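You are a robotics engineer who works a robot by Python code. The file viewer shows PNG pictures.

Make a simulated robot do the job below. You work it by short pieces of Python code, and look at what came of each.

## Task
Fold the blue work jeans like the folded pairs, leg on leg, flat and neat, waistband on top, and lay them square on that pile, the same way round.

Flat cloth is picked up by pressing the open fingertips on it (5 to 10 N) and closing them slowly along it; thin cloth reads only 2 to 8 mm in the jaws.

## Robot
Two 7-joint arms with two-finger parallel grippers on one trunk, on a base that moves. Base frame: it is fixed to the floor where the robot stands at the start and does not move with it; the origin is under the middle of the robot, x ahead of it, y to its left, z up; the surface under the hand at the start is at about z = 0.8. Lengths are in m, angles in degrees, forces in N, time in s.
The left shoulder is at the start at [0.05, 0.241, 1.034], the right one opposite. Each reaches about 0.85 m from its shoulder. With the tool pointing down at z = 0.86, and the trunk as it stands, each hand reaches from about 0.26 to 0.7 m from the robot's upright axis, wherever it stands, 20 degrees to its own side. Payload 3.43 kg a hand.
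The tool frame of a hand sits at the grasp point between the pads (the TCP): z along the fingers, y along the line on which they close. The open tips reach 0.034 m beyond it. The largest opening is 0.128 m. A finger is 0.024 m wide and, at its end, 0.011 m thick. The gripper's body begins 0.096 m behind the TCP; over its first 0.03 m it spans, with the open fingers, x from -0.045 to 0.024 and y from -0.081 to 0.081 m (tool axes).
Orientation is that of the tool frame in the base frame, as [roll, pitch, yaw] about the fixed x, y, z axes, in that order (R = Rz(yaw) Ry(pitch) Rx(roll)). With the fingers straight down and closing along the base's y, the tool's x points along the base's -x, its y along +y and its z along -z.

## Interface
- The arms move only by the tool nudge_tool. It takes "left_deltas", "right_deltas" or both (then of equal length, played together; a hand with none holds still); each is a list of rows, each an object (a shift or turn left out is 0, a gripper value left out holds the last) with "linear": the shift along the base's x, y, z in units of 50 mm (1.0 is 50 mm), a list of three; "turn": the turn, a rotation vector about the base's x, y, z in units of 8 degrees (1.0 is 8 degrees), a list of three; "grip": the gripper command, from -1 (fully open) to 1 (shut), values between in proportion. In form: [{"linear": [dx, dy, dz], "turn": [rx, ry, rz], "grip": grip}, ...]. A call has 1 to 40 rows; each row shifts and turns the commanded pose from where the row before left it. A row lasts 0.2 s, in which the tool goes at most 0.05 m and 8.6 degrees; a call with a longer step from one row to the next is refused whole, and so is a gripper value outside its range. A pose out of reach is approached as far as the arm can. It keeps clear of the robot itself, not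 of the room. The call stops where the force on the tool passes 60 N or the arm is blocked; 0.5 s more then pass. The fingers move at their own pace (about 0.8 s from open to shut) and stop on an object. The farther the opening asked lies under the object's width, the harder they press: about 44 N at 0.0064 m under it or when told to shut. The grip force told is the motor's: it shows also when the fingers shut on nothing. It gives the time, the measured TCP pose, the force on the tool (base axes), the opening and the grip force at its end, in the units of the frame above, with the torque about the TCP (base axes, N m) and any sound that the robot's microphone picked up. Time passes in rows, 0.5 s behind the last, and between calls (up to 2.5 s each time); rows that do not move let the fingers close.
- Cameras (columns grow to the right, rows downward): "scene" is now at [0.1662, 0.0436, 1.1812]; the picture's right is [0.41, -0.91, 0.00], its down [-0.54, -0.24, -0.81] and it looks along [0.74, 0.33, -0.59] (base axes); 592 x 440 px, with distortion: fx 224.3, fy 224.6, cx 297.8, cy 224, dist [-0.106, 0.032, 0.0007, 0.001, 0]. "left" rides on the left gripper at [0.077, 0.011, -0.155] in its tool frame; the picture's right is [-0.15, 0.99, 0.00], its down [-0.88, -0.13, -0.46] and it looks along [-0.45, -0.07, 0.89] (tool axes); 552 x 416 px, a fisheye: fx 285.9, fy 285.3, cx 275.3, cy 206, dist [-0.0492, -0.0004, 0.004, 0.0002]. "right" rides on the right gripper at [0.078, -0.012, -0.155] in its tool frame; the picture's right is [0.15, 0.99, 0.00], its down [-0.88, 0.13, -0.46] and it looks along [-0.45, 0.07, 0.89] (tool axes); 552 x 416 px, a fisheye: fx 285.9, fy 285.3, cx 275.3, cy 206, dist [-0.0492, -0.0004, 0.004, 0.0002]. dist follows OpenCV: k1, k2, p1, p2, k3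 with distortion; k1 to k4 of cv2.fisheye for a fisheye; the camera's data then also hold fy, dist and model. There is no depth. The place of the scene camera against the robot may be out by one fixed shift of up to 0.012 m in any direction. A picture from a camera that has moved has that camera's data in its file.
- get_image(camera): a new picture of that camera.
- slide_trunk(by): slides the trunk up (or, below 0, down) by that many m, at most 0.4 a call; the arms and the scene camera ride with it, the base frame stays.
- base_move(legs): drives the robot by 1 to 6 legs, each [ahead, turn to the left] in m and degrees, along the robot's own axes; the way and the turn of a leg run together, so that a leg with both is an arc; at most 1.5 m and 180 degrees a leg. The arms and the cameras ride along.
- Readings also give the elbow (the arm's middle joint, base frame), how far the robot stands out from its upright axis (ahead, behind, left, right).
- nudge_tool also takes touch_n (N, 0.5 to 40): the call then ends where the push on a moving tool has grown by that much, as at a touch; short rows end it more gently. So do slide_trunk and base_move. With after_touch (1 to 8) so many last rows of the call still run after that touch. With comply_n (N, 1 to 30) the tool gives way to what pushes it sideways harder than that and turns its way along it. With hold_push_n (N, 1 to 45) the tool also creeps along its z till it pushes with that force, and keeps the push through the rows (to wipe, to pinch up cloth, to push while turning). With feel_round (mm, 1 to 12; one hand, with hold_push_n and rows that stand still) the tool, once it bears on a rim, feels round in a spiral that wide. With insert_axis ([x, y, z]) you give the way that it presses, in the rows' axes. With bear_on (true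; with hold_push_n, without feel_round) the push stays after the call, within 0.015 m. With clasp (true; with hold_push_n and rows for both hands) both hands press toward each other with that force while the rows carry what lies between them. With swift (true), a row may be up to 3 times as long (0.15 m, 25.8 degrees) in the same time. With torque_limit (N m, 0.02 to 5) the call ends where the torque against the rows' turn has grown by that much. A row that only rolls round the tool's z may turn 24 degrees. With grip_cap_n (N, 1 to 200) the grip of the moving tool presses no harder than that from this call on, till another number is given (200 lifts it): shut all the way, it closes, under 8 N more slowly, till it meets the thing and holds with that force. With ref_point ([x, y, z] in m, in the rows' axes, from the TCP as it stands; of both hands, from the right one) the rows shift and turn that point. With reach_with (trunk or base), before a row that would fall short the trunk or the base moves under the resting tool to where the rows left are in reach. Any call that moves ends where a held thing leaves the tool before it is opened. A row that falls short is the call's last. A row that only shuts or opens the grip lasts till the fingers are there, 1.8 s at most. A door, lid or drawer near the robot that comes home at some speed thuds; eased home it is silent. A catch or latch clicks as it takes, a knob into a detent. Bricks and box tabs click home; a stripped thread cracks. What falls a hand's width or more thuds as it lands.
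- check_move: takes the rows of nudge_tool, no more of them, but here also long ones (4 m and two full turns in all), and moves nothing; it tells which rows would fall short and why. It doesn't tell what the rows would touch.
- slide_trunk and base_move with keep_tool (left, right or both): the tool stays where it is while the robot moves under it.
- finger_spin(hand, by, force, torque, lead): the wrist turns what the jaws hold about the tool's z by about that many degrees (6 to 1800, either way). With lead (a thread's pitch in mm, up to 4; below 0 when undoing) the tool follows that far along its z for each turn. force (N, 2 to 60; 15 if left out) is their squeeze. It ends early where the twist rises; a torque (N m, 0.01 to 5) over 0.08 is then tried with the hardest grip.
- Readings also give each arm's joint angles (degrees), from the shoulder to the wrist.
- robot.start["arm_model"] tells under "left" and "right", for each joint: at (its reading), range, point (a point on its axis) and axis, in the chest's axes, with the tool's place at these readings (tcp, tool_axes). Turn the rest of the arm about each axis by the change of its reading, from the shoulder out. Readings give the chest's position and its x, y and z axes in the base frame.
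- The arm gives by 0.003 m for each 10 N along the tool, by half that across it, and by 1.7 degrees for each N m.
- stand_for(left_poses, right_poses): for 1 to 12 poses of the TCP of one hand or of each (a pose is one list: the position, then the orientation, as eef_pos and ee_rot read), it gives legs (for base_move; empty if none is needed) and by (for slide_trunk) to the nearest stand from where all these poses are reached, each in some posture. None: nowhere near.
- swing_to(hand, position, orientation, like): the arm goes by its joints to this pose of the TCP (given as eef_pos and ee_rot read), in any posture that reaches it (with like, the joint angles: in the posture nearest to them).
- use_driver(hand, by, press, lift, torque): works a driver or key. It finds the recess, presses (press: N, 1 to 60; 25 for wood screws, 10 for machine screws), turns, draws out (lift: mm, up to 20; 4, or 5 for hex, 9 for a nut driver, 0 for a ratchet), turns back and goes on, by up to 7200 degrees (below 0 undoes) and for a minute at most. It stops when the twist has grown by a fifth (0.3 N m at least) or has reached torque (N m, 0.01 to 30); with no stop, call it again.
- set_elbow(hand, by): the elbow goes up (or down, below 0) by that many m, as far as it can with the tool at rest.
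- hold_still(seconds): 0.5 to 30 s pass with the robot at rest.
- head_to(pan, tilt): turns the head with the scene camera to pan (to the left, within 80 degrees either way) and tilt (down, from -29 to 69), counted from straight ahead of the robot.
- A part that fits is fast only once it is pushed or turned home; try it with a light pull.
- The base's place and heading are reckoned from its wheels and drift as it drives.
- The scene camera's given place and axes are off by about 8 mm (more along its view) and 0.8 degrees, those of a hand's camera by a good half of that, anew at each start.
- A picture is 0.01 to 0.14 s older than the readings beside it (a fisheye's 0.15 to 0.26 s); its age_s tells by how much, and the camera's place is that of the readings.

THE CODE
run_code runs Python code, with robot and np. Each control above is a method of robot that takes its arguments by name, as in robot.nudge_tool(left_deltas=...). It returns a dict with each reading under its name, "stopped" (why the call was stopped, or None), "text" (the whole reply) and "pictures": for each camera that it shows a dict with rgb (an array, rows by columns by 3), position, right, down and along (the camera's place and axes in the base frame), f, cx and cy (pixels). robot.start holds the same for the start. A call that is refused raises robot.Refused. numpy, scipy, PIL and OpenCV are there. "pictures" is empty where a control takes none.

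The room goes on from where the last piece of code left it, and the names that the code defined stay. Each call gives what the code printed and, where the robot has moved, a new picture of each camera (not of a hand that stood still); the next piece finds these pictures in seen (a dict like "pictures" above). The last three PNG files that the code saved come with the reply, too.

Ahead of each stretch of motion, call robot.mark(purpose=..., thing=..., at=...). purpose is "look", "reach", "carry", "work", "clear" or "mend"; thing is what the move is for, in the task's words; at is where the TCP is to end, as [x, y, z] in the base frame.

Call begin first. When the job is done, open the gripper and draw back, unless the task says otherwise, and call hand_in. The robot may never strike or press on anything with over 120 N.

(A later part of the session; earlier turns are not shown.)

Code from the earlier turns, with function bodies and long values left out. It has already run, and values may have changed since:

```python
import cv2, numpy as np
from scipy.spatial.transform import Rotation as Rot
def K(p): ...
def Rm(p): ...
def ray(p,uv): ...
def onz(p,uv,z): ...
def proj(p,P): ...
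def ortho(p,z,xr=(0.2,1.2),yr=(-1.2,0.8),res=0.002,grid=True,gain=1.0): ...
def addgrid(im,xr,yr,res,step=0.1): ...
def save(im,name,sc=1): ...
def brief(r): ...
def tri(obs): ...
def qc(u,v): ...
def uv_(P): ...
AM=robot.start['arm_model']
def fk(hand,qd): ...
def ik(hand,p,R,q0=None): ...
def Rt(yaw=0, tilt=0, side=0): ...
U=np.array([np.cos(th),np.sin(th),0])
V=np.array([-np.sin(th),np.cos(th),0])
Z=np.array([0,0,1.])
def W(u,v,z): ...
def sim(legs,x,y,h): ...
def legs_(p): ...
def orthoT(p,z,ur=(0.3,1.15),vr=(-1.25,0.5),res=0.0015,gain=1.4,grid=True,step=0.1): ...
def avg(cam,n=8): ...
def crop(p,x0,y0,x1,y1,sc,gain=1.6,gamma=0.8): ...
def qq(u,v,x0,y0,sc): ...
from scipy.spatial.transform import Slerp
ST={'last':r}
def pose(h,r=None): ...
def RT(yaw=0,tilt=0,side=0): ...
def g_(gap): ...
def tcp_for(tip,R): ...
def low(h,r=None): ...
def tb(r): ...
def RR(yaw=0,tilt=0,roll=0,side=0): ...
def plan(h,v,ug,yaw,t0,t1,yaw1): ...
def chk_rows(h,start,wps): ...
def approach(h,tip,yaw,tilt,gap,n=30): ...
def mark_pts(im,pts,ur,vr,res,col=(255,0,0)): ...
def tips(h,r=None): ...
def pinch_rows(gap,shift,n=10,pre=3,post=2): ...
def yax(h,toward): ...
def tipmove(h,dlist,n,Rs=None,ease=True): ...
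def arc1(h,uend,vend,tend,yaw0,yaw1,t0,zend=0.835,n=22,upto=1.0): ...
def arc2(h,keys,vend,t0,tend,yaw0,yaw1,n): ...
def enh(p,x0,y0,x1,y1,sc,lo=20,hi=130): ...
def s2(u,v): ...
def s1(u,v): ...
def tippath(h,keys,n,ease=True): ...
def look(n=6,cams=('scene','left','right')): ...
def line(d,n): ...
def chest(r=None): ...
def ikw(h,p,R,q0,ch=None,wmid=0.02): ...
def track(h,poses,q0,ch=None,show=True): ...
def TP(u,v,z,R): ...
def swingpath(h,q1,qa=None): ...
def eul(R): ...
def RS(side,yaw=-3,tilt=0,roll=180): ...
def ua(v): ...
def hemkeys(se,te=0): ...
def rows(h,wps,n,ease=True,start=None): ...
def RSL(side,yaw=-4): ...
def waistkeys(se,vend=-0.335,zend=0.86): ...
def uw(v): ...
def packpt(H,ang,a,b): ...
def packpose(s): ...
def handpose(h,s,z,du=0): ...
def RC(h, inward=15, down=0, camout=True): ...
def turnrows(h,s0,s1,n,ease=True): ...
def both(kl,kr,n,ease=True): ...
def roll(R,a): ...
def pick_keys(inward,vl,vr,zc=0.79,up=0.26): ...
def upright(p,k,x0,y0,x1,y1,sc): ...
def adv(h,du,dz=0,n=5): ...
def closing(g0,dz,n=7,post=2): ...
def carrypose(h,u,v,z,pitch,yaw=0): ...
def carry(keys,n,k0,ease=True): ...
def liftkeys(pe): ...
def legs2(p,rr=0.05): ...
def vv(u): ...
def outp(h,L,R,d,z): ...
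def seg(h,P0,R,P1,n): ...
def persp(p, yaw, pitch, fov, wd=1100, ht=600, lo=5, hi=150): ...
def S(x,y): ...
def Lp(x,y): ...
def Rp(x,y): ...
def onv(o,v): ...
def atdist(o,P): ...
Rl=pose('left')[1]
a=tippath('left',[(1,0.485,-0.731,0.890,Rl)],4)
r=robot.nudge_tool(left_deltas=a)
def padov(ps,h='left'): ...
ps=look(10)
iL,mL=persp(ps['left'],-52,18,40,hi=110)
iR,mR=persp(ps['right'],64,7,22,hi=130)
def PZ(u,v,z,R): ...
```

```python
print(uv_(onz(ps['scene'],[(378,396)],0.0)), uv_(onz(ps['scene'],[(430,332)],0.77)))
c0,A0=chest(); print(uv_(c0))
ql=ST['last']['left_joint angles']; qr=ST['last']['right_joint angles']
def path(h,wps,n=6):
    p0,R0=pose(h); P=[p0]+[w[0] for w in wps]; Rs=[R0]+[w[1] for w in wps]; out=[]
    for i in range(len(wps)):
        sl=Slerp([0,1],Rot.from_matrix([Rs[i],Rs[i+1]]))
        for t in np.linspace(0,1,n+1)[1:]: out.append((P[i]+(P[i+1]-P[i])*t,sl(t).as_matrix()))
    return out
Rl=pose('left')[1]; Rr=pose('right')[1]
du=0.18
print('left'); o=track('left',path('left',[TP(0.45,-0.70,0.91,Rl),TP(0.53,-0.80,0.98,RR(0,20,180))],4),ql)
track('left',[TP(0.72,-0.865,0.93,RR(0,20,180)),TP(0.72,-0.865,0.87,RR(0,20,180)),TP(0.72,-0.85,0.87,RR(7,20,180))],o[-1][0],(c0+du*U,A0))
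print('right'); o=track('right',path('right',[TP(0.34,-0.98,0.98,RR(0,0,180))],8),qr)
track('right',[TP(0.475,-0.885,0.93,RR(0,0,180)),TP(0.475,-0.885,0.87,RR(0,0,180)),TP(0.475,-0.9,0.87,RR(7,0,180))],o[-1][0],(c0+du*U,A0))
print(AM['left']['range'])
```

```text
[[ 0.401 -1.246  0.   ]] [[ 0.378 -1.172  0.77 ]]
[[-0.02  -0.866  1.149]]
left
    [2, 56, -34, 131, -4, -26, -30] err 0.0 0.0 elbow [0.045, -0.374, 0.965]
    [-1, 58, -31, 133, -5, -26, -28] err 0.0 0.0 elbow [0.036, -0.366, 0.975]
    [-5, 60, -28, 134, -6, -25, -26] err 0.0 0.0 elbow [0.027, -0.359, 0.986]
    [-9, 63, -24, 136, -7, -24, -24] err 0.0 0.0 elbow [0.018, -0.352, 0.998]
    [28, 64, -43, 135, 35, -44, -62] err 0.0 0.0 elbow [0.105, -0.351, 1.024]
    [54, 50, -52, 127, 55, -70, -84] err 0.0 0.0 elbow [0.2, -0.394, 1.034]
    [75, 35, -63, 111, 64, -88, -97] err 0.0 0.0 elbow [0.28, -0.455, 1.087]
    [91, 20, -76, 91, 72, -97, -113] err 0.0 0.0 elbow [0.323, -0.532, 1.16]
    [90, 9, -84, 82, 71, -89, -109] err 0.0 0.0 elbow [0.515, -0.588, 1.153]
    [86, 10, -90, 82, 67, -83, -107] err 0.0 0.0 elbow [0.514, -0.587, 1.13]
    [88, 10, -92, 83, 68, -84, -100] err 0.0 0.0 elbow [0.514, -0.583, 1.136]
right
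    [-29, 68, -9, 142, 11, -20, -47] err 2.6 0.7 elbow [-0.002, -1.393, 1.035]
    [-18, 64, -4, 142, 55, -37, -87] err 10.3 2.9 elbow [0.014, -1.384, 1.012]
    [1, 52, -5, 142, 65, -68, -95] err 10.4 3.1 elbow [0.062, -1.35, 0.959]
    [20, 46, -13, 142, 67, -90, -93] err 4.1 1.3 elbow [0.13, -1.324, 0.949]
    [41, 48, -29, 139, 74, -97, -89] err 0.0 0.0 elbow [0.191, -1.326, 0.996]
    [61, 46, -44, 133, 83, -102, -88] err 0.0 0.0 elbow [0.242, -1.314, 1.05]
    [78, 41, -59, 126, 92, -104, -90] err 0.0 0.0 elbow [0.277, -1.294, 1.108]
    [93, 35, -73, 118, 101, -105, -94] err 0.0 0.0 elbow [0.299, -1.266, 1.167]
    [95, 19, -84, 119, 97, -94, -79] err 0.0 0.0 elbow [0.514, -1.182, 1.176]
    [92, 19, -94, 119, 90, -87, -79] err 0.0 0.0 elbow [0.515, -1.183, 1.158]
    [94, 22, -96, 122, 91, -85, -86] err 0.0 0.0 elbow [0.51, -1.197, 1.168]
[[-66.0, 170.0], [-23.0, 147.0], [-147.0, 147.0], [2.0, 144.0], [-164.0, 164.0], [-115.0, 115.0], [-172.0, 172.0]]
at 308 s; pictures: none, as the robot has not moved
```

```python
RL=RR(0,20,180); RRt=RR(0,8,180)
def sl(R0,R1,t): return Slerp([0,1],Rot.from_matrix([R0,R1]))(t).as_matrix()
kl=[(0.15,0.465,-0.712,0.905,Rl,0.042),(0.45,0.48,-0.735,0.965,sl(Rl,RL,0.35),0.06),(1,0.545,-0.865,0.955,RL,0.08)]
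kr=[(0.2,0.41,-1.035,0.925,sl(Rr,RRt,0.12),0.036),(0.6,0.39,-0.99,0.955,sl(Rr,RRt,0.58),0.06),(1,0.305,-0.895,0.945,RRt,0.09)]
a,b=both(kl,kr,18); print(len(a))
c=robot.check_move(left_deltas=a,right_deltas=b); print(c['text'][:800])
def fw(h,rs):
    p,R=pose(h); out=[]
    for d in rs:
        p=p+np.array(d['linear'])*0.05; R=Rot.from_rotvec(np.radians(np.array(d['turn'])*8)).as_matrix()@R; out.append((p,R))
    return out
track('left',fw('left',a)[1::2],ql); print(); track('right',fw('right',b)[1::2],qr);
```

```text
21
right hand would fall short: row 8, 10, 21 (row 8: joint 4 at its end (1 is at the shoulder); short by 0.013 m and 7.0 degrees; another posture of the arm reaches the last pose; with reach_with the robot looks for a place from which the rows are in reach)
    [2, 55, -34, 130, -4, -26, -30] err 0.0 0.0 elbow [0.045, -0.375, 0.964]
    [-1, 58, -31, 132, -5, -25, -28] err 0.0 0.0 elbow [0.036, -0.366, 0.976]
    [5, 64, -34, 135, 2, -28, -31] err 0.0 0.0 elbow [0.051, -0.35, 1.004]
    [27, 68, -42, 137, 32, -40, -54] err 0.0 0.0 elbow [0.095, -0.342, 1.039]
    [47, 60, -47, 133, 53, -59, -74] err 0.0 0.0 elbow [0.155, -0.361, 1.044]
    [62, 48, -55, 124, 60, -74, -85] err 0.0 0.0 elbow [0.221, -0.4, 1.056]
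    [75, 36, -65, 113, 63, -84, -93] err 0.0 0.0 elbow [0.277, -0.45, 1.088]
    [84, 26, -73, 101, 67, -88, -99] err 0.0 0.0 elbow [0.311, -0.502, 1.123]
    [90, 18, -80, 91, 71, -89, -104] err 0.0 0.0 elbow [0.327, -0.544, 1.153]
    [94, 12, -85, 83, 75, -88, -108] err 0.0 0.0 elbow [0.332, -0.576, 1.173]

    [-20, 77, -28, 140, -47, -25, 16] err 0.0 0.0 elbow [0.028, -1.406, 1.069]
    [-14, 84, -29, 142, -38, -24, 14] err 0.0 0.0 elbow [0.045, -1.413, 1.103]
    [-27, 91, -9, 142, -26, -19, 8] err 4.0 1.1 elbow [0.057, -1.416, 1.142]
    [-38, 90, 19, 142, 49, -22, -61] err 7.2 2.1 elbow [0.058, -1.416, 1.144]
    [-32, 111, 23, 142, 67, -27, -65] err 3.5 1.1 elbow [0.116, -1.391, 1.241]
    [-34, 127, 35, 139, 85, -34, -74] err 0.0 0.0 elbow [0.163, -1.343, 1.303]
    [-41, 138, 48, 135, 97, -44, -80] err 0.0 0.0 elbow [0.204, -1.298, 1.324]
    [-53, 145, 66, 131, 99, -60, -79] err 0.0 0.0 elbow [0.252, -1.266, 1.302]
    [-64, 145, 79, 131, 98, -71, -80] err 13.0 4.2 elbow [0.276, -1.264, 1.261]
    [-64, 145, 79, 132, 100, -71, -83] err 26.2 8.4 elbow [0.276, -1.264, 1.262]
at 308 s; pictures: scene
```

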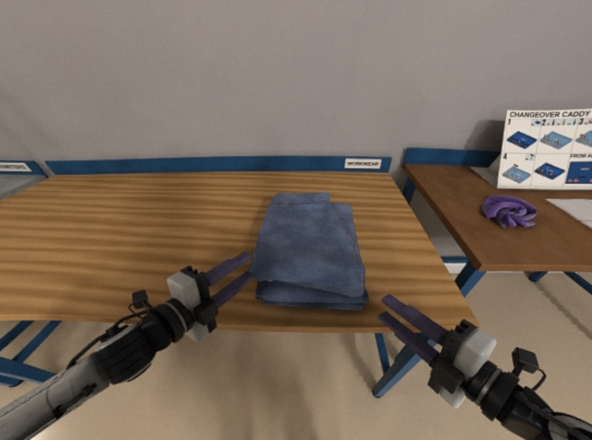

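```python
def cloud(p,R):
    P=[[x,y,z] for x in(-0.045,0,0.024) for y in np.linspace(-0.081,0.081,7) for z in(-0.096,-0.126,-0.16)]
    P+=[[x,y,z] for x in(0.06,0.1) for y in(-0.03,0.03) for z in(-0.15,-0.19)]
    P+=[[0.05*np.cos(t),0.05*np.sin(t),z] for t in np.arange(0,6.28,0.785) for z in np.arange(-0.19,-0.38,-0.03)]
    P+=[[0,y,z] for y in(-0.06,0.06) for z in(0.034,0,-0.04)]
    return p+np.array(P)@R.T
from scipy.spatial.distance import cdist
def mind(a,b): return [round(float(cdist(cloud(*x),cloud(*y)).min()),3) for x,y in zip(fw('left',a),fw('right',b))]
RRt=RR(0,0,180)
kl=[(0.15,0.465,-0.712,0.905,Rl,0.042),(0.45,0.48,-0.725,0.965,sl(Rl,RL,0.35),0.06),(0.75,0.53,-0.78,0.97,sl(Rl,RL,0.8),0.07),(1,0.555,-0.86,0.955,RL,0.08)]
for um,zz in ((0.47,0.93),(0.50,0.94),(0.45,0.92)):
    kr=[(0.2,0.425,-1.05,0.905,sl(Rr,RRt,0.15),0.036),(0.5,um,-1.05,zz,sl(Rr,RRt,0.55),0.06),(0.78,0.38,-1.0,0.94,sl(Rr,RRt,0.9),0.08),(1,0.31,-0.90,0.935,RRt,0.09)]
    a,b=both(kl,kr,18); print(len(a),min(mind(a,b)),mind(a,b)[-6:])
    c=robot.check_move(left_deltas=a,right_deltas=b); print(c['text'][:300])
    track('right',fw('right',b)[2::3],qr);
```

```text
26 0.021 [0.05, 0.021, 0.021, 0.025, 0.03, 0.023]
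every row is in reach
    [-20, 79, -27, 139, -47, -23, 18] err 0.0 0.0 elbow [0.032, -1.408, 1.077]
    [-12, 87, -27, 138, -34, -18, 13] err 0.0 0.0 elbow [0.051, -1.415, 1.122]
    [-33, 110, 2, 135, -25, -11, 20] err 0.0 0.0 elbow [0.111, -1.397, 1.226]
    [-32, 134, 9, 122, -23, 9, 30] err 0.0 0.0 elbow [0.169, -1.323, 1.325]
    [-32, 145, 20, 117, -41, 30, 48] err 0.0 0.0 elbow [0.19, -1.276, 1.357]
    [-43, 145, 46, 119, -61, 56, 69] err 0.0 0.0 elbow [0.225, -1.269, 1.331]
    [-64, 145, 74, 121, -73, 75, 85] err 1.7 0.6 elbow [0.277, -1.265, 1.26]
    [-64, 145, 75, 125, -73, 71, 88] err 20.8 6.7 elbow [0.276, -1.265, 1.26]
26 0.023 [0.05, 0.023, 0.023, 0.026, 0.031, 0.023]
every row is in reach
    [-20, 79, -27, 139, -48, -23, 18] err 0.0 0.0 elbow [0.031, -1.408, 1.077]
    [-13, 87, -27, 139, -35, -18, 14] err 0.0 0.0 elbow [0.051, -1.415, 1.123]
    [-33, 110, 3, 134, -26, -11, 22] err 0.0 0.0 elbow [0.115, -1.395, 1.229]
    [-35, 135, 14, 116, -24, 14, 33] err 0.0 0.0 elbow [0.179, -1.321, 1.32]
    [-35, 144, 24, 112, -42, 34, 48] err 0.0 0.0 elbow [0.2, -1.277, 1.348]
    [-43, 145, 46, 119, -61, 56, 69] err 0.0 0.0 elbow [0.225, -1.269, 1.331]
    [-64, 145, 74, 122, -73, 75, 86] err 1.4 0.5 elbow [0.277, -1.265, 1.26]
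    [-64, 145, 75, 126, -73, 71, 88] err 20.7 6.7 elbow [0.276, -1.265, 1.26]
26 0.02 [0.049, 0.021, 0.02, 0.024, 0.03, 0.023]
every row is in reach
    [-19, 79, -27, 139, -47, -23, 17] err 0.0 0.0 elbow [0.032, -1.408, 1.077]
    [-12, 87, -27, 138, -33, -18, 12] err 0.0 0.0 elbow [0.051, -1.415, 1.121]
    [-32, 109, 1, 135, -24, -11, 18] err 0.0 0.0 elbow [0.109, -1.398, 1.223]
    [-31, 134, 6, 126, -21, 6, 26] err 0.0 0.0 elbow [0.165, -1.325, 1.326]
    [-31, 145, 19, 120, -42, 28, 50] err 0.0 0.0 elbow [0.184, -1.277, 1.36]
    [-43, 145, 46, 119, -61, 56, 69] err 0.0 0.0 elbow [0.225, -1.269, 1.331]
    [-64, 145, 74, 121, -73, 75, 85] err 1.9 0.6 elbow [0.277, -1.265, 1.26]
    [-64, 145, 75, 125, -73, 71, 88] err 20.8 6.7 elbow [0.276, -1.265, 1.26]
at 308 s; pictures: scene
```

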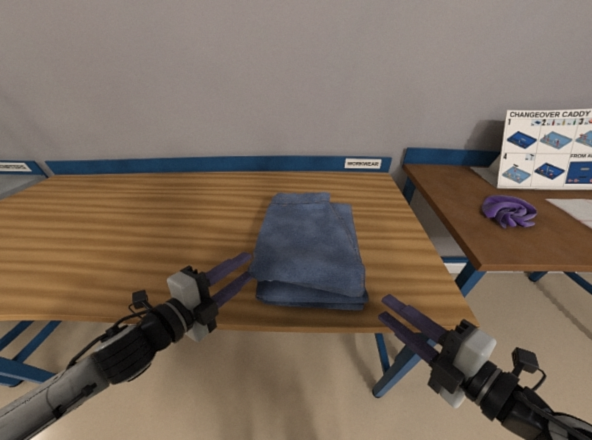

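```python
c_=[(y,RR(y,0,180)) for y in(-90,-60,90,60)]
for y,R in c_: print(y,np.round([R[:,0]@U,R[:,0]@V],2),round(np.degrees(Rot.from_matrix(R@Rr.T).magnitude())))
RRt=RR(-75,0,180)
kl=[(0.15,0.465,-0.712,0.905,Rl,0.042),(0.45,0.48,-0.70,0.965,sl(Rl,RL,0.35),0.06),(1,0.555,-0.70,0.965,RL,0.08)]
kr=[(0.25,0.425,-1.05,0.905,sl(Rr,RRt,0.2),0.036),(0.6,0.49,-1.02,0.935,sl(Rr,RRt,0.6),0.06),(1,0.50,-0.945,0.935,RRt,0.08)]
a,b=both(kl,kr,18); print(len(a),min(mind(a,b)),mind(a,b)[-6:])
c=robot.check_move(left_deltas=a,right_deltas=b); print(c['text'][:300])
o1=track('left',fw('left',a)[2::3],ql); print(); o2=track('right',fw('right',b)[2::3],qr); print()
ch2=(c0+0.18*U,A0)
track('right',[TP(0.50,-0.945,0.935,RRt),TP(0.50,-0.945,0.87,RRt)],o2[-1][0],ch2);
print(cdist(cloud(*TP(0.725,-0.855,0.87,RL)),cloud(*TP(0.50,-0.945,0.87,RRt))).min())
```

```text
-90 [ 0. -1.] 78
-60 [ 0.5  -0.87] 76
90 [-0.  1.] 161
60 [0.5  0.87] 138
21 0.105 [0.177, 0.156, 0.139, 0.126, 0.115, 0.105]
every row is in reach
    [0, 56, -33, 131, -5, -26, -30] err 0.0 0.0 elbow [0.041, -0.372, 0.968]
    [5, 65, -34, 135, 2, -27, -31] err 0.0 0.0 elbow [0.05, -0.348, 1.008]
    [33, 70, -38, 135, 51, -44, -70] err 0.0 0.0 elbow [0.099, -0.336, 1.057]
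    [58, 59, -49, 124, 68, -70, -94] err 0.0 0.0 elbow [0.178, -0.365, 1.068]
    [74, 46, -60, 110, 71, -86, -109] err 0.0 0.0 elbow [0.244, -0.408, 1.098]
    [84, 39, -70, 100, 72, -91, -119] err 0.0 0.0 elbow [0.277, -0.441, 1.13]
    [90, 34, -78, 93, 74, -91, -124] err 0.0 0.0 elbow [0.291, -0.462, 1.155]

    [-17, 79, -29, 141, -40, -27, 13] err 0.0 0.0 elbow [0.034, -1.408, 1.077]
    [-26, 69, -3, 142, 22, -28, -43] err 3.3 0.8 elbow [0.007, -1.395, 1.038]
    [17, 62, -21, 138, 50, -64, -53] err 0.0 0.0 elbow [0.101, -1.375, 1.008]
    [54, 43, -41, 119, 61, -95, -51] err 0.0 0.0 elbow [0.236, -1.304, 1.021]
    [71, 32, -57, 102, 70, -103, -46] err 0.0 0.0 elbow [0.296, -1.253, 1.072]
    [82, 25, -69, 88, 79, -103, -45] err 0.0 0.0 elbow [0.323, -1.214, 1.116]
    [89, 20, -77, 79, 86, -102, -46] err 0.0 0.0 elbow [0.333, -1.188, 1.146]

    [94, 31, -83, 121, 98, -96, -13] err 0.0 0.0 elbow [0.491, -1.244, 1.171]
    [90, 31, -92, 122, 89, -88, -13] err 0.0 0.0 elbow [0.491, -1.245, 1.15]
0.03151693137169712
at 308 s; pictures: scene
```

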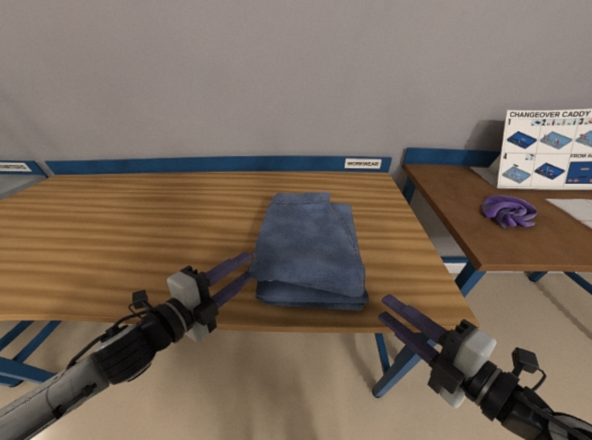

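```python
robot.mark(purpose='reach',thing='top of the folded jeans, to press them flat and square',at=list(map(float,TP(0.50,-0.945,0.935,RRt)[0])))
r=robot.nudge_tool(left_deltas=a,right_deltas=b); tb(r)
ok=r['stopped'] is None and r['right_joint angles'][0]>30 and r['left_joint angles'][0]>30
print(ok)
if ok:
    r=robot.base_move(legs=[[0.18,0]],keep_tool='right'); tb(r)
ps=look(5)
save(ps['scene']['rgb'],'s.png')
```

```text
stopped: None t 312.8
  left tip uvz [ 0.5544 -0.6999  0.9646] F [-1.0, 0.2, 1.3] gap 0.0788 gf 0.1 q [83.9, 32.8, -69.2, 93.5, 68.5, -96.6, -125.5] elbow [0.369, -0.411, 1.128]
  right tip uvz [ 0.4996 -0.9456  0.9347] F [1.1, -0.3, 0.4] gap 0.0782 gf 0.1 q [83.9, 18.7, -70.4, 79.2, 80.5, -106.1, -46.2] elbow [0.528, -1.11, 1.125]
  chest [0.1261, -0.8569, 1.1499] base [0.1241, -0.8549, 10.2]
   ["left joints allow a turn about the tool's z of: [50.0, -310.0]", "right joints allow a turn about the tool's z of: [220.0, -120.0]"]
True
stopped: None t 316.9
  left tip uvz [ 0.733  -0.6959  0.9653] F [-0.6, -1.0, 1.8] gap 0.0788 gf 0.0 q [83.9, 32.7, -69.1, 93.4, 68.5, -96.6, -125.5] elbow [0.543, -0.378, 1.128]
  right tip uvz [ 0.4983 -0.9445  0.935 ] F [1.2, 0.3, 0.3] gap 0.0782 gf 0.1 q [78.4, 27.6, -66.9, 121.6, 90.5, -110.4, -12.4] elbow [0.693, -1.125, 1.1]
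  chest [0.3014, -0.8238, 1.1496] base [0.3017, -0.8252, 10.6]
at 317 s; pictures: scene, right, left, s.png
```

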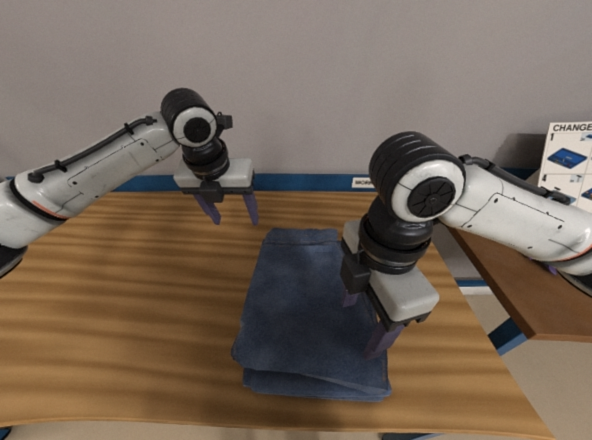

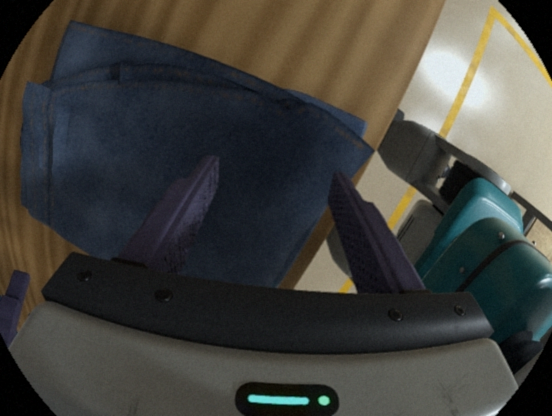

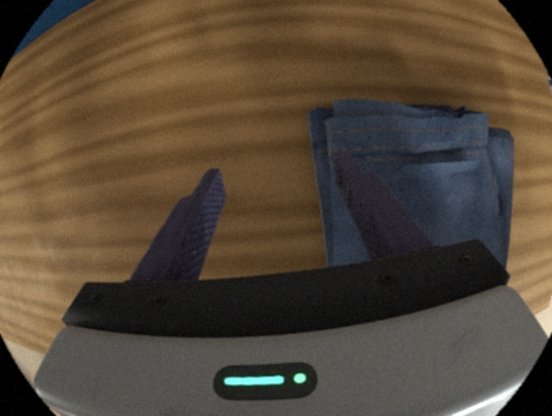

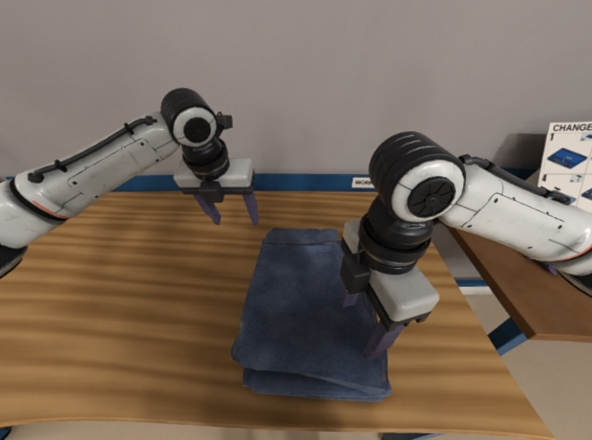

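```python
ps=look(10); PS2=ps
kw=dict(ur=(0.36,0.88),vr=(-1.08,-0.66),res=0.0007,step=0.05)
save(np.hstack([orthoT(ps['left'],0.885,gain=2.2,**kw),orthoT(ps['right'],0.88,gain=2.6,**kw)]),'o1.png')
save(np.hstack([orthoT(ps['scene'],0.88,gain=2.2,**kw),orthoT(ps['scene'],0.845,gain=2.2,**kw)]),'o2.png')
save(enh(ps['left'],290,80,530,280,5,15,120),'l.png')
print(uv_(ps['left']['position']),uv_(ps['right']['position']),uv_(ps['scene']['position']))
```

```text
[[ 0.741 -0.707  1.17 ]] [[ 0.53  -1.015  1.125]] [[ 0.33 -0.86  1.29]]
at 317 s; pictures: o1.png, o2.png, l.png
```

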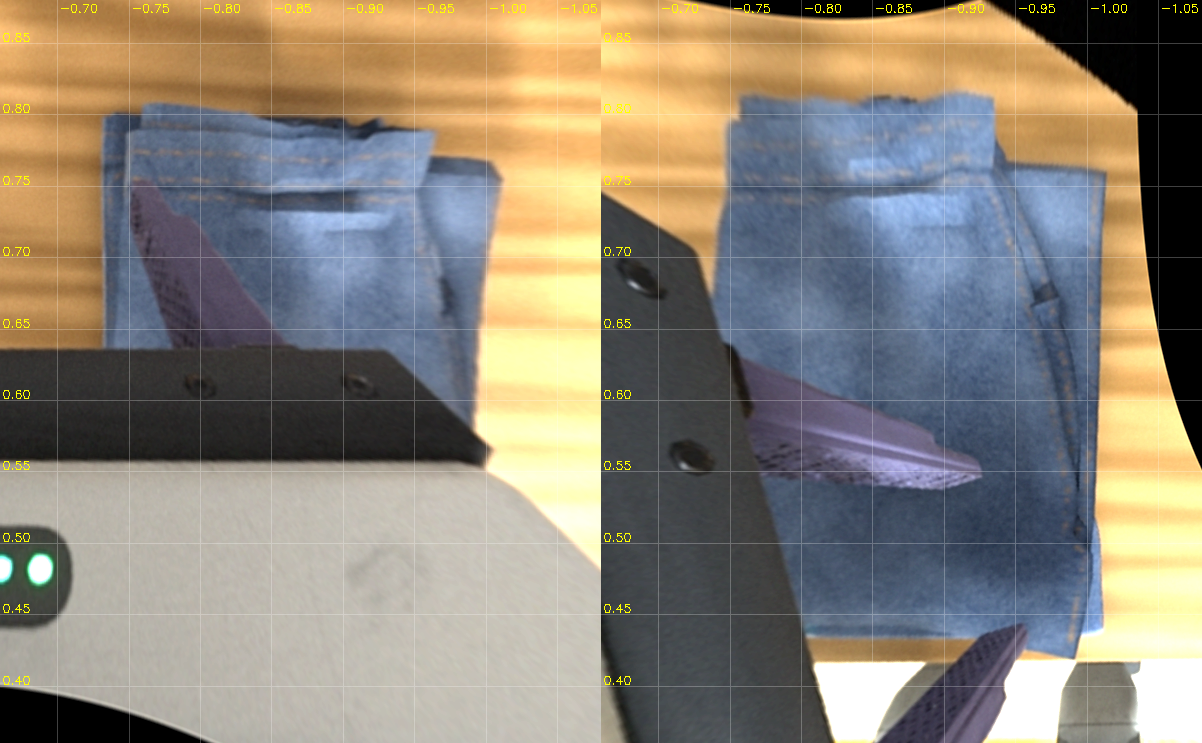

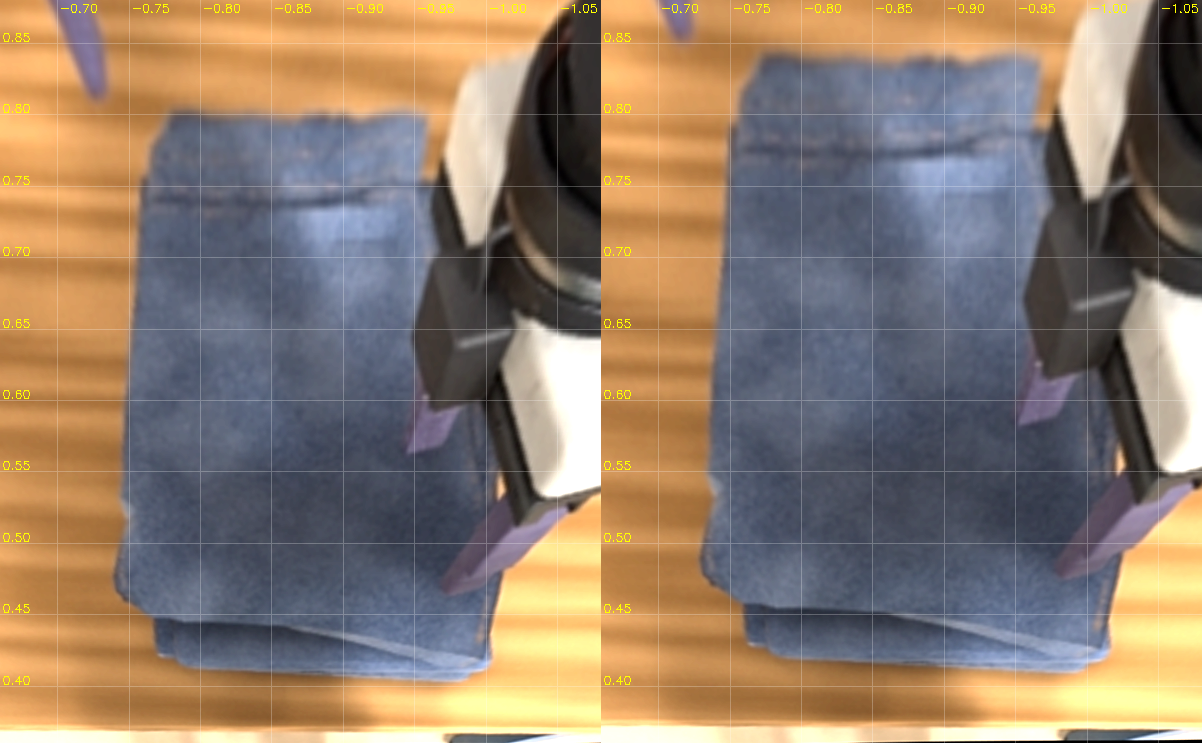

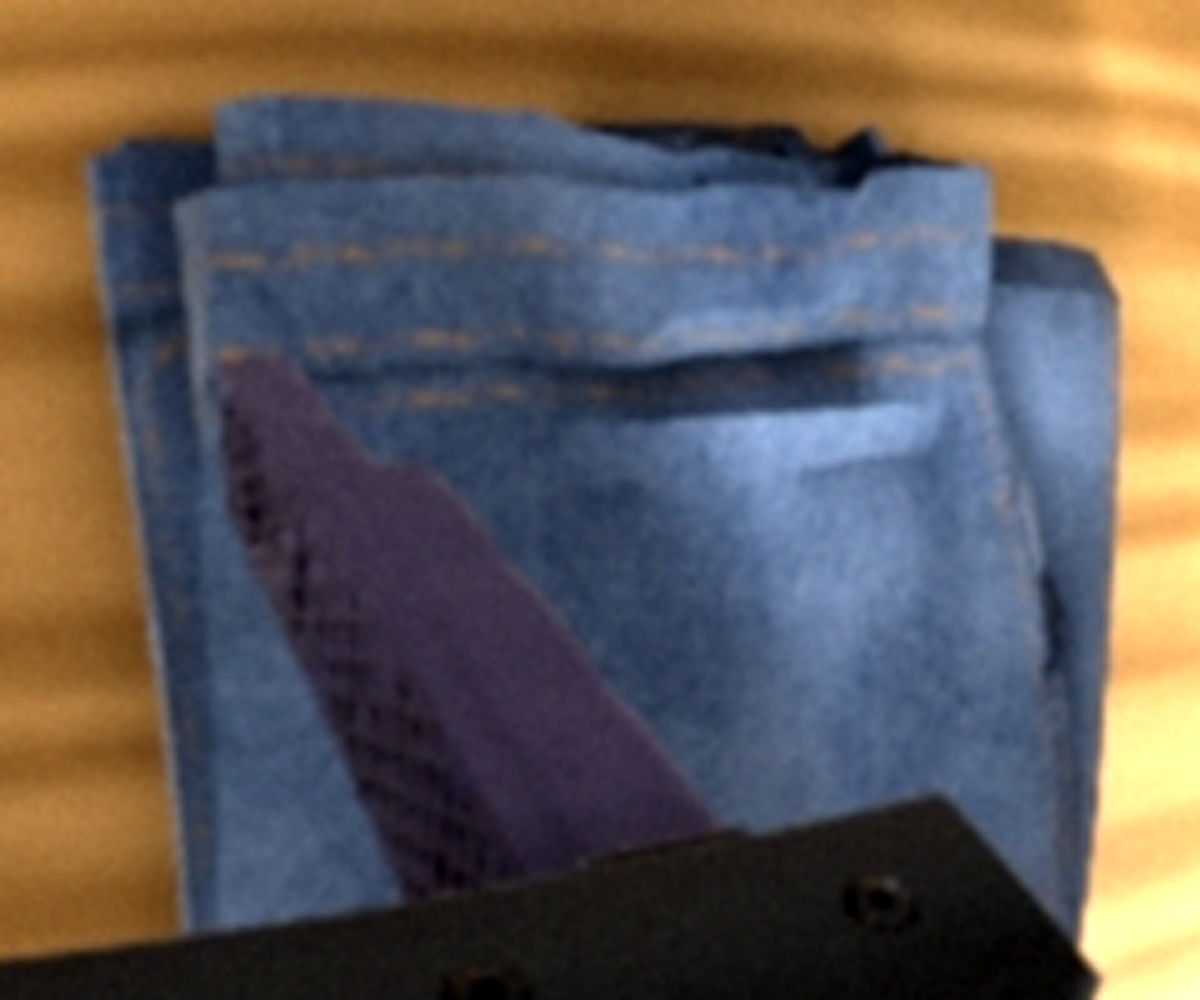

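```python
RL=RR(0,10,180)
kl=[(0.6,0.733,-0.845,0.935,RL,0.07),(0.8,0.733,-0.86,0.91,RL,0.07),(1,0.735,-0.86,0.888,RL,0.07)]
kr=[(0.6,0.50,-0.943,0.92,RRt,0.08),(1,0.50,-0.943,0.885,RRt,0.08)]
a,b=both(kl,kr,11); print(len(a),mind(a,b)[-4:])
c=robot.check_move(left_deltas=a,right_deltas=b); print(c['text'][:300])
if 'every row' in c['text']:
    robot.mark(purpose='reach',thing='top of the folded jeans, to press them flat and square',at=list(map(float,TP(0.735,-0.86,0.888,RL)[0])))
    r=robot.nudge_tool(left_deltas=a,right_deltas=b); tb(r)
    robot.mark(purpose='work',thing='press the folded jeans flat',at=list(map(float,TP(0.735,-0.86,0.873,RL)[0])))
    r=robot.nudge_tool(left_deltas=[{}]*5,right_deltas=[{}]*5,hold_push_n=8); tb(r)
    ps=look(5); PS3=ps
    save(np.hstack([orthoT(ps['left'],0.88,gain=2.2,**kw),orthoT(ps['right'],0.875,gain=2.6,**kw)]),'o1.png')
```

```text
11 [0.071, 0.072, 0.073, 0.073]
every row is in reach
stopped: None t 319.4
  left tip uvz [ 0.7352 -0.8597  0.8879] F [-1.3, -0.9, 3.2] gap 0.0698 gf 0.3 q [81.6, 2.8, -74.9, 63.6, 67.4, -93.7, -123.5] elbow [0.61, -0.524, 1.111]
  right tip uvz [ 0.5003 -0.943   0.885 ] F [0.0, 0.3, 0.5] gap 0.0782 gf 0.0 q [82.3, 30.9, -81.3, 122.1, 87.0, -97.6, -13.4] elbow [0.691, -1.14, 1.117]
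  chest [0.3016, -0.8238, 1.151] base [0.3016, -0.8252, 10.6]
   ["left joints allow a turn about the tool's z of: [50.0, -310.0]", "right joints allow a turn about the tool's z of: [180.0, -150.0]"]
stopped: None t 321.1
  left tip uvz [ 0.7356 -0.86    0.8828] F [-0.6, 0.6, 4.3] gap 0.0698 gf 0.1 q [81.1, 2.8, -75.1, 63.3, 67.1, -93.1, -123.7] elbow [0.609, -0.525, 1.108]
  right tip uvz [ 0.4999 -0.9424  0.8773] F [0.0, -0.2, 5.1] gap 0.078 gf 0.8 q [81.4, 31.0, -82.0, 122.2, 85.7, -96.9, -13.4] elbow [0.69, -1.141, 1.113]
  chest [0.3013, -0.8237, 1.1511] base [0.3016, -0.8253, 10.6]
   ["left joints allow a turn about the tool's z of: [50.0, -310.0]", "right joints allow a turn about the tool's z of: [180.0, -150.0]"]
at 322 s; pictures: scene, right, left, o1.png
```

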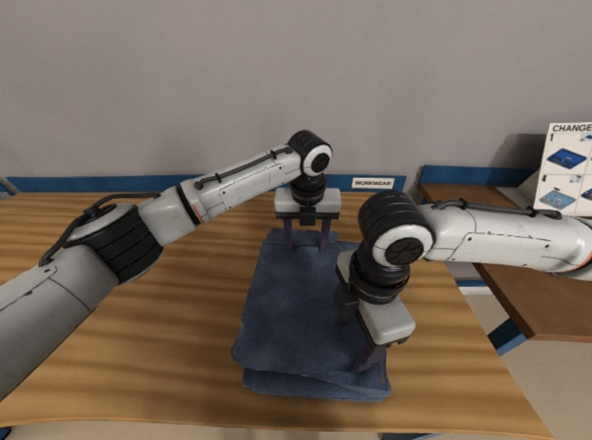

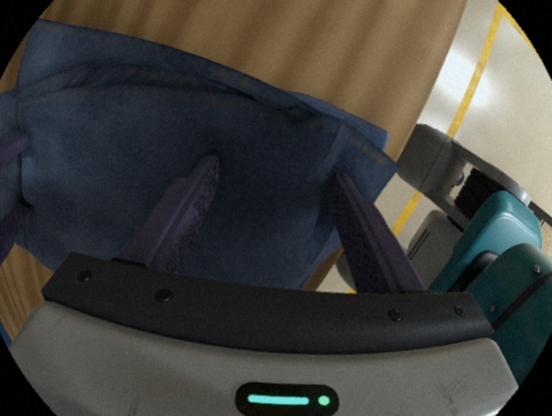

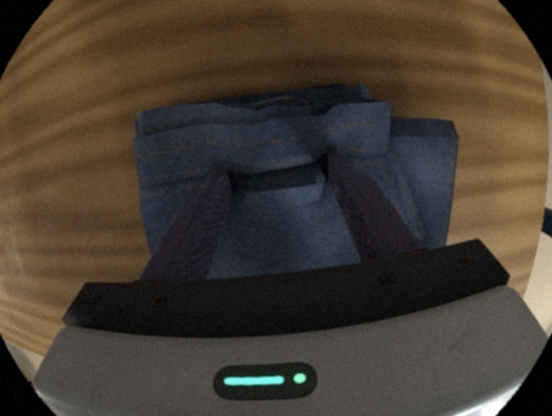

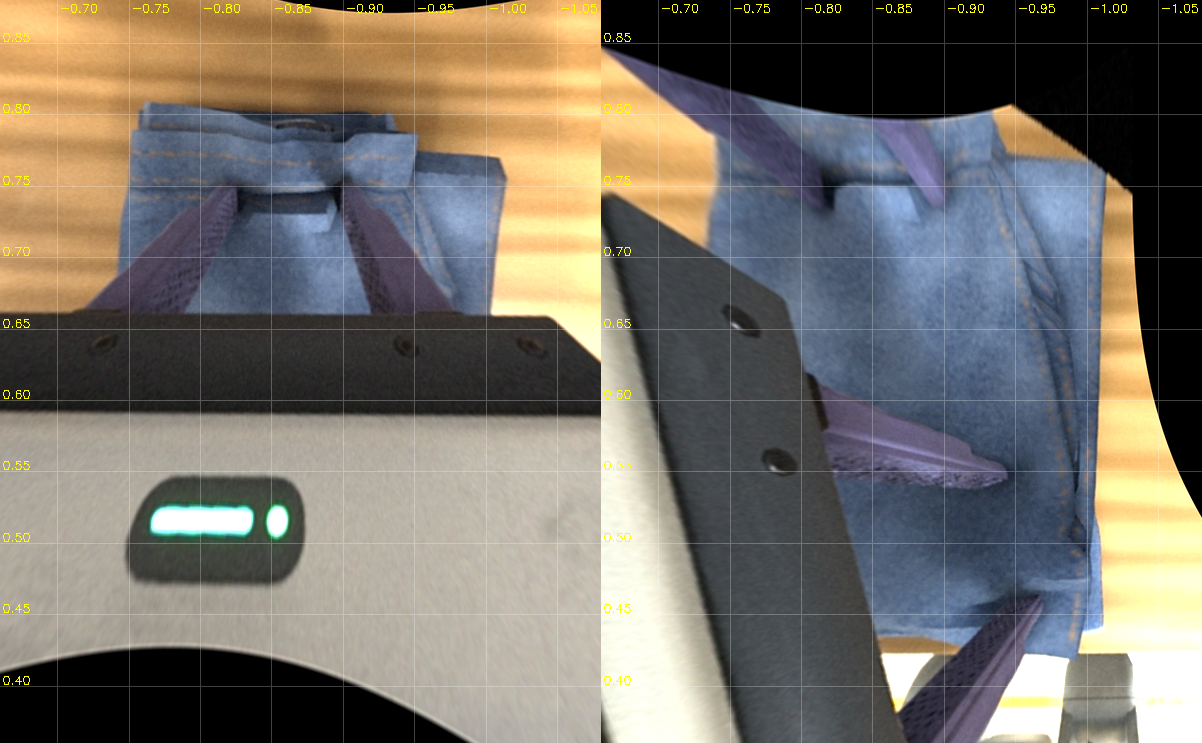

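```python
def turnrows(h,C,ang,shift,n):
    p0,R0=pose(h); t=np.linspace(0,1,n+1); t=t-0.6*np.sin(2*np.pi*t)/(2*np.pi); ps_=[]
    for x in t[1:]:
        Q=Rot.from_rotvec(Z*np.radians(ang*x)).as_matrix(); ps_.append((0,C+Q@(p0-C)+shift*x,Q@R0))
    return chk_rows(h,(p0,R0),ps_)
C=W(0.61,-0.87,0.88)
a=[{}]*4+turnrows('left',C,5.5,0.002*V,8); b=[{}]*4+turnrows('right',C,5.5,0.002*V,8)
robot.mark(purpose='work',thing='square the folded jeans on the pile',at=list(map(float,fw('left',a[4:])[-1][0])))
r=robot.nudge_tool(left_deltas=a,right_deltas=b,hold_push_n=8); tb(r)
ps=look(5); PS4=ps
save(np.hstack([orthoT(ps['left'],0.88,gain=2.2,**kw),orthoT(ps['right'],0.875,gain=2.6,**kw)]),'o1.png')
save(np.hstack([orthoT(PS3['scene'],0.86,gain=2.2,**kw),orthoT(ps['scene'],0.86,gain=2.2,**kw)]),'o2.png')
```

```text
stopped: None t 325.2
  left tip uvz [ 0.7358 -0.8469  0.8752] F [-1.6, -4.4, 5.5] gap 0.07 gf 0.9 q [80.0, 4.4, -75.1, 64.9, 65.9, -93.4, -118.5] elbow [0.607, -0.516, 1.102]
  right tip uvz [ 0.5063 -0.9498  0.8734] F [-1.5, 0.5, 5.3] gap 0.0796 gf 0.0 q [80.9, 32.7, -82.1, 121.8, 85.2, -96.2, -21.3] elbow [0.687, -1.15, 1.111]
  chest [0.3009, -0.8238, 1.151] base [0.3016, -0.8253, 10.6]
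   ["left joints allow a turn about the tool's z of: [50.0, -310.0]", "right joints allow a turn about the tool's z of: [190.0, -150.0]"]
at 325 s; pictures: scene, right, left, o1.png, o2.png
```

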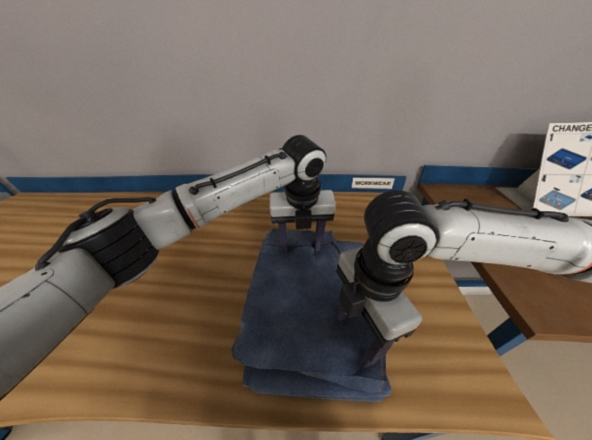

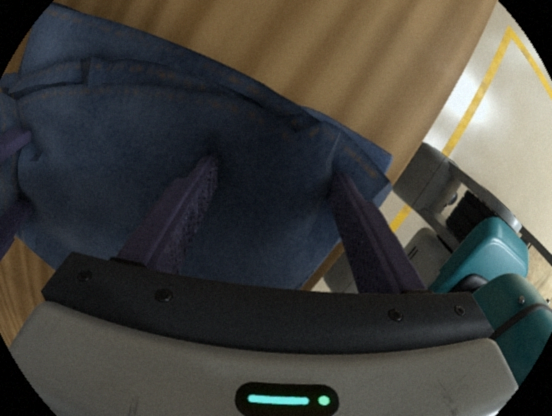

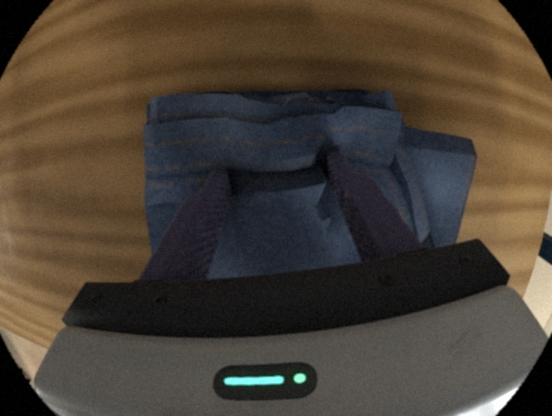

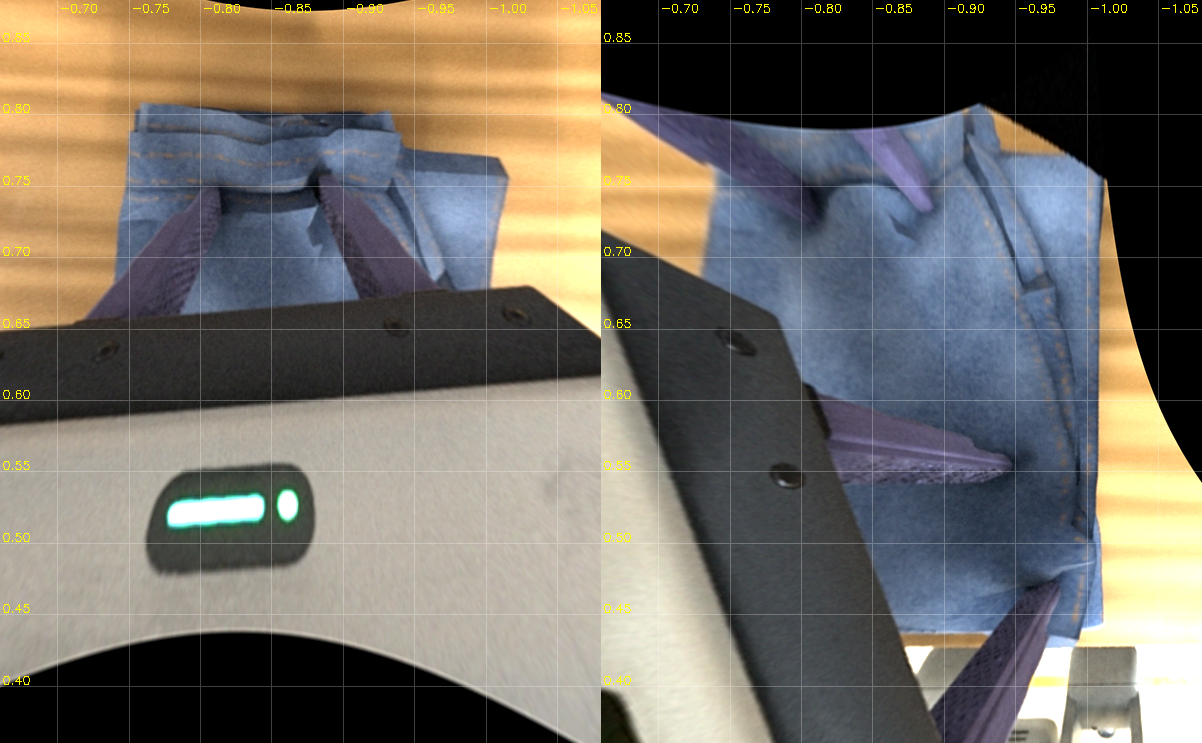

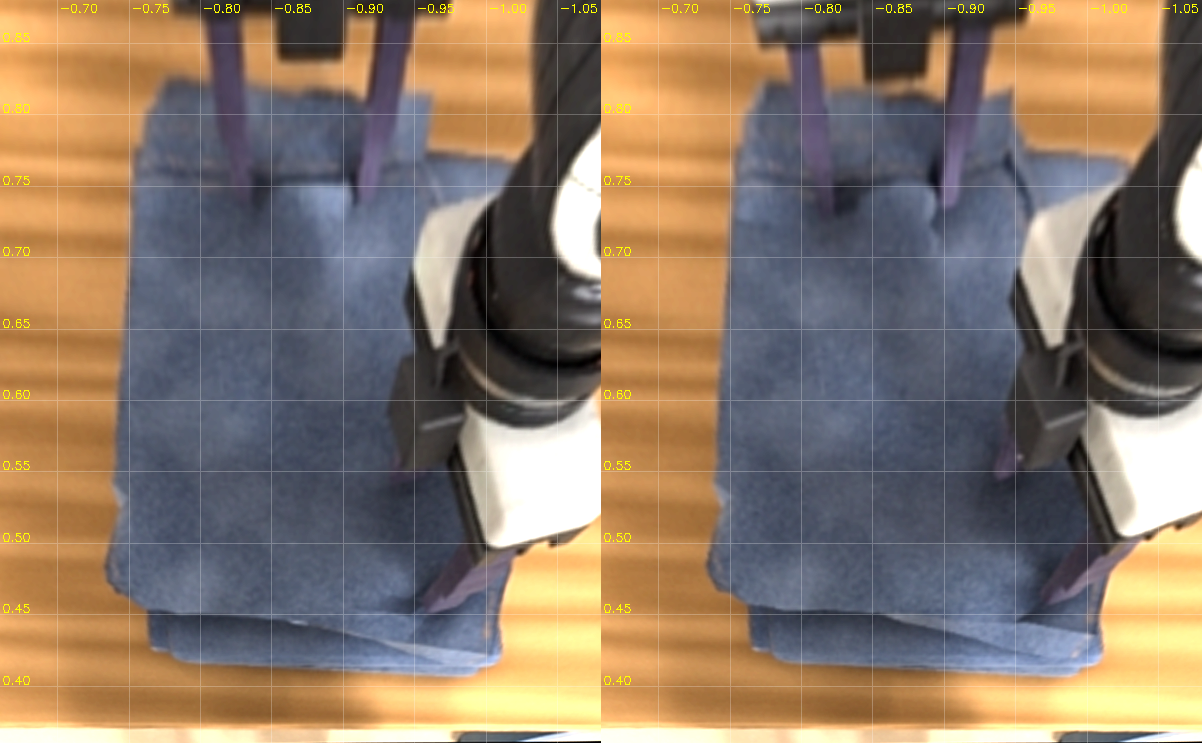

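```python
a=turnrows('left',C,-5.5,-0.003*V,6)
robot.mark(purpose='mend',thing='waistband of the folded jeans',at=list(map(float,fw('left',a)[-1][0])))
r=robot.nudge_tool(left_deltas=a,hold_push_n=7); tb(r)
ps=look(4,('left',)); im1=orthoT(ps['left'],0.88,gain=2.2,**kw)
RL=pose('left')[1]; RRt=pose('right')[1]
Ll=uv_(low('left'))[0]; Lr=uv_(low('right'))[0]
a,b=both([(1,Ll[0],Ll[1],0.93,RL)],[(1,Lr[0],Lr[1],0.93,RRt)],5)
robot.mark(purpose='clear',thing='folded jeans',at=list(map(float,fw('left',a)[-1][0])))
r=robot.nudge_tool(left_deltas=a,right_deltas=b); tb(r)
ps=look(8); PS5=ps
save(np.hstack([im1,orthoT(ps['left'],0.885,gain=2.2,**kw)]),'o1.png')
save(np.hstack([orthoT(ps['scene'],0.88,gain=2.2,**kw),orthoT(ps['right'],0.88,gain=2.6,**kw)]),'o2.png')
```

```text
stopped: None t 326.9
  left tip uvz [ 0.7378 -0.8576  0.8743] F [-0.9, 2.9, 8.1] gap 0.0696 gf 0.0 q [80.3, 2.5, -75.3, 62.4, 66.2, -92.5, -123.8] elbow [0.609, -0.526, 1.104]
  right tip uvz [ 0.5063 -0.9497  0.8735] F [-0.9, 0.3, 5.1] gap 0.0796 gf 0.1 q [81.0, 32.7, -82.2, 121.7, 85.2, -96.3, -21.3] elbow [0.687, -1.15, 1.111]
  chest [0.3006, -0.8234, 1.151] base [0.3016, -0.8252, 10.6]
   ["left joints allow a turn about the tool's z of: [50.0, -310.0]"]
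stopped: None t 329.4
  left tip uvz [ 0.7391 -0.8611  0.9267] F [-0.7, -2.0, 2.4] gap 0.0698 gf 0.1 q [85.1, 1.4, -72.3, 61.2, 68.6, -97.2, -124.9] elbow [0.613, -0.531, 1.13]
  right tip uvz [ 0.5078 -0.9516  0.9274] F [1.1, -0.5, -1.0] gap 0.0796 gf 0.2 q [86.3, 31.9, -76.8, 120.9, 93.2, -101.2, -20.5] elbow [0.691, -1.145, 1.138]
  chest [0.3017, -0.8237, 1.151] base [0.3016, -0.8252, 10.6]
   ["left joints allow a turn about the tool's z of: [50.0, -310.0]", "right joints allow a turn about the tool's z of: [190.0, -150.0]"]
at 329 s; pictures: scene, right, left, o1.png, o2.png
```

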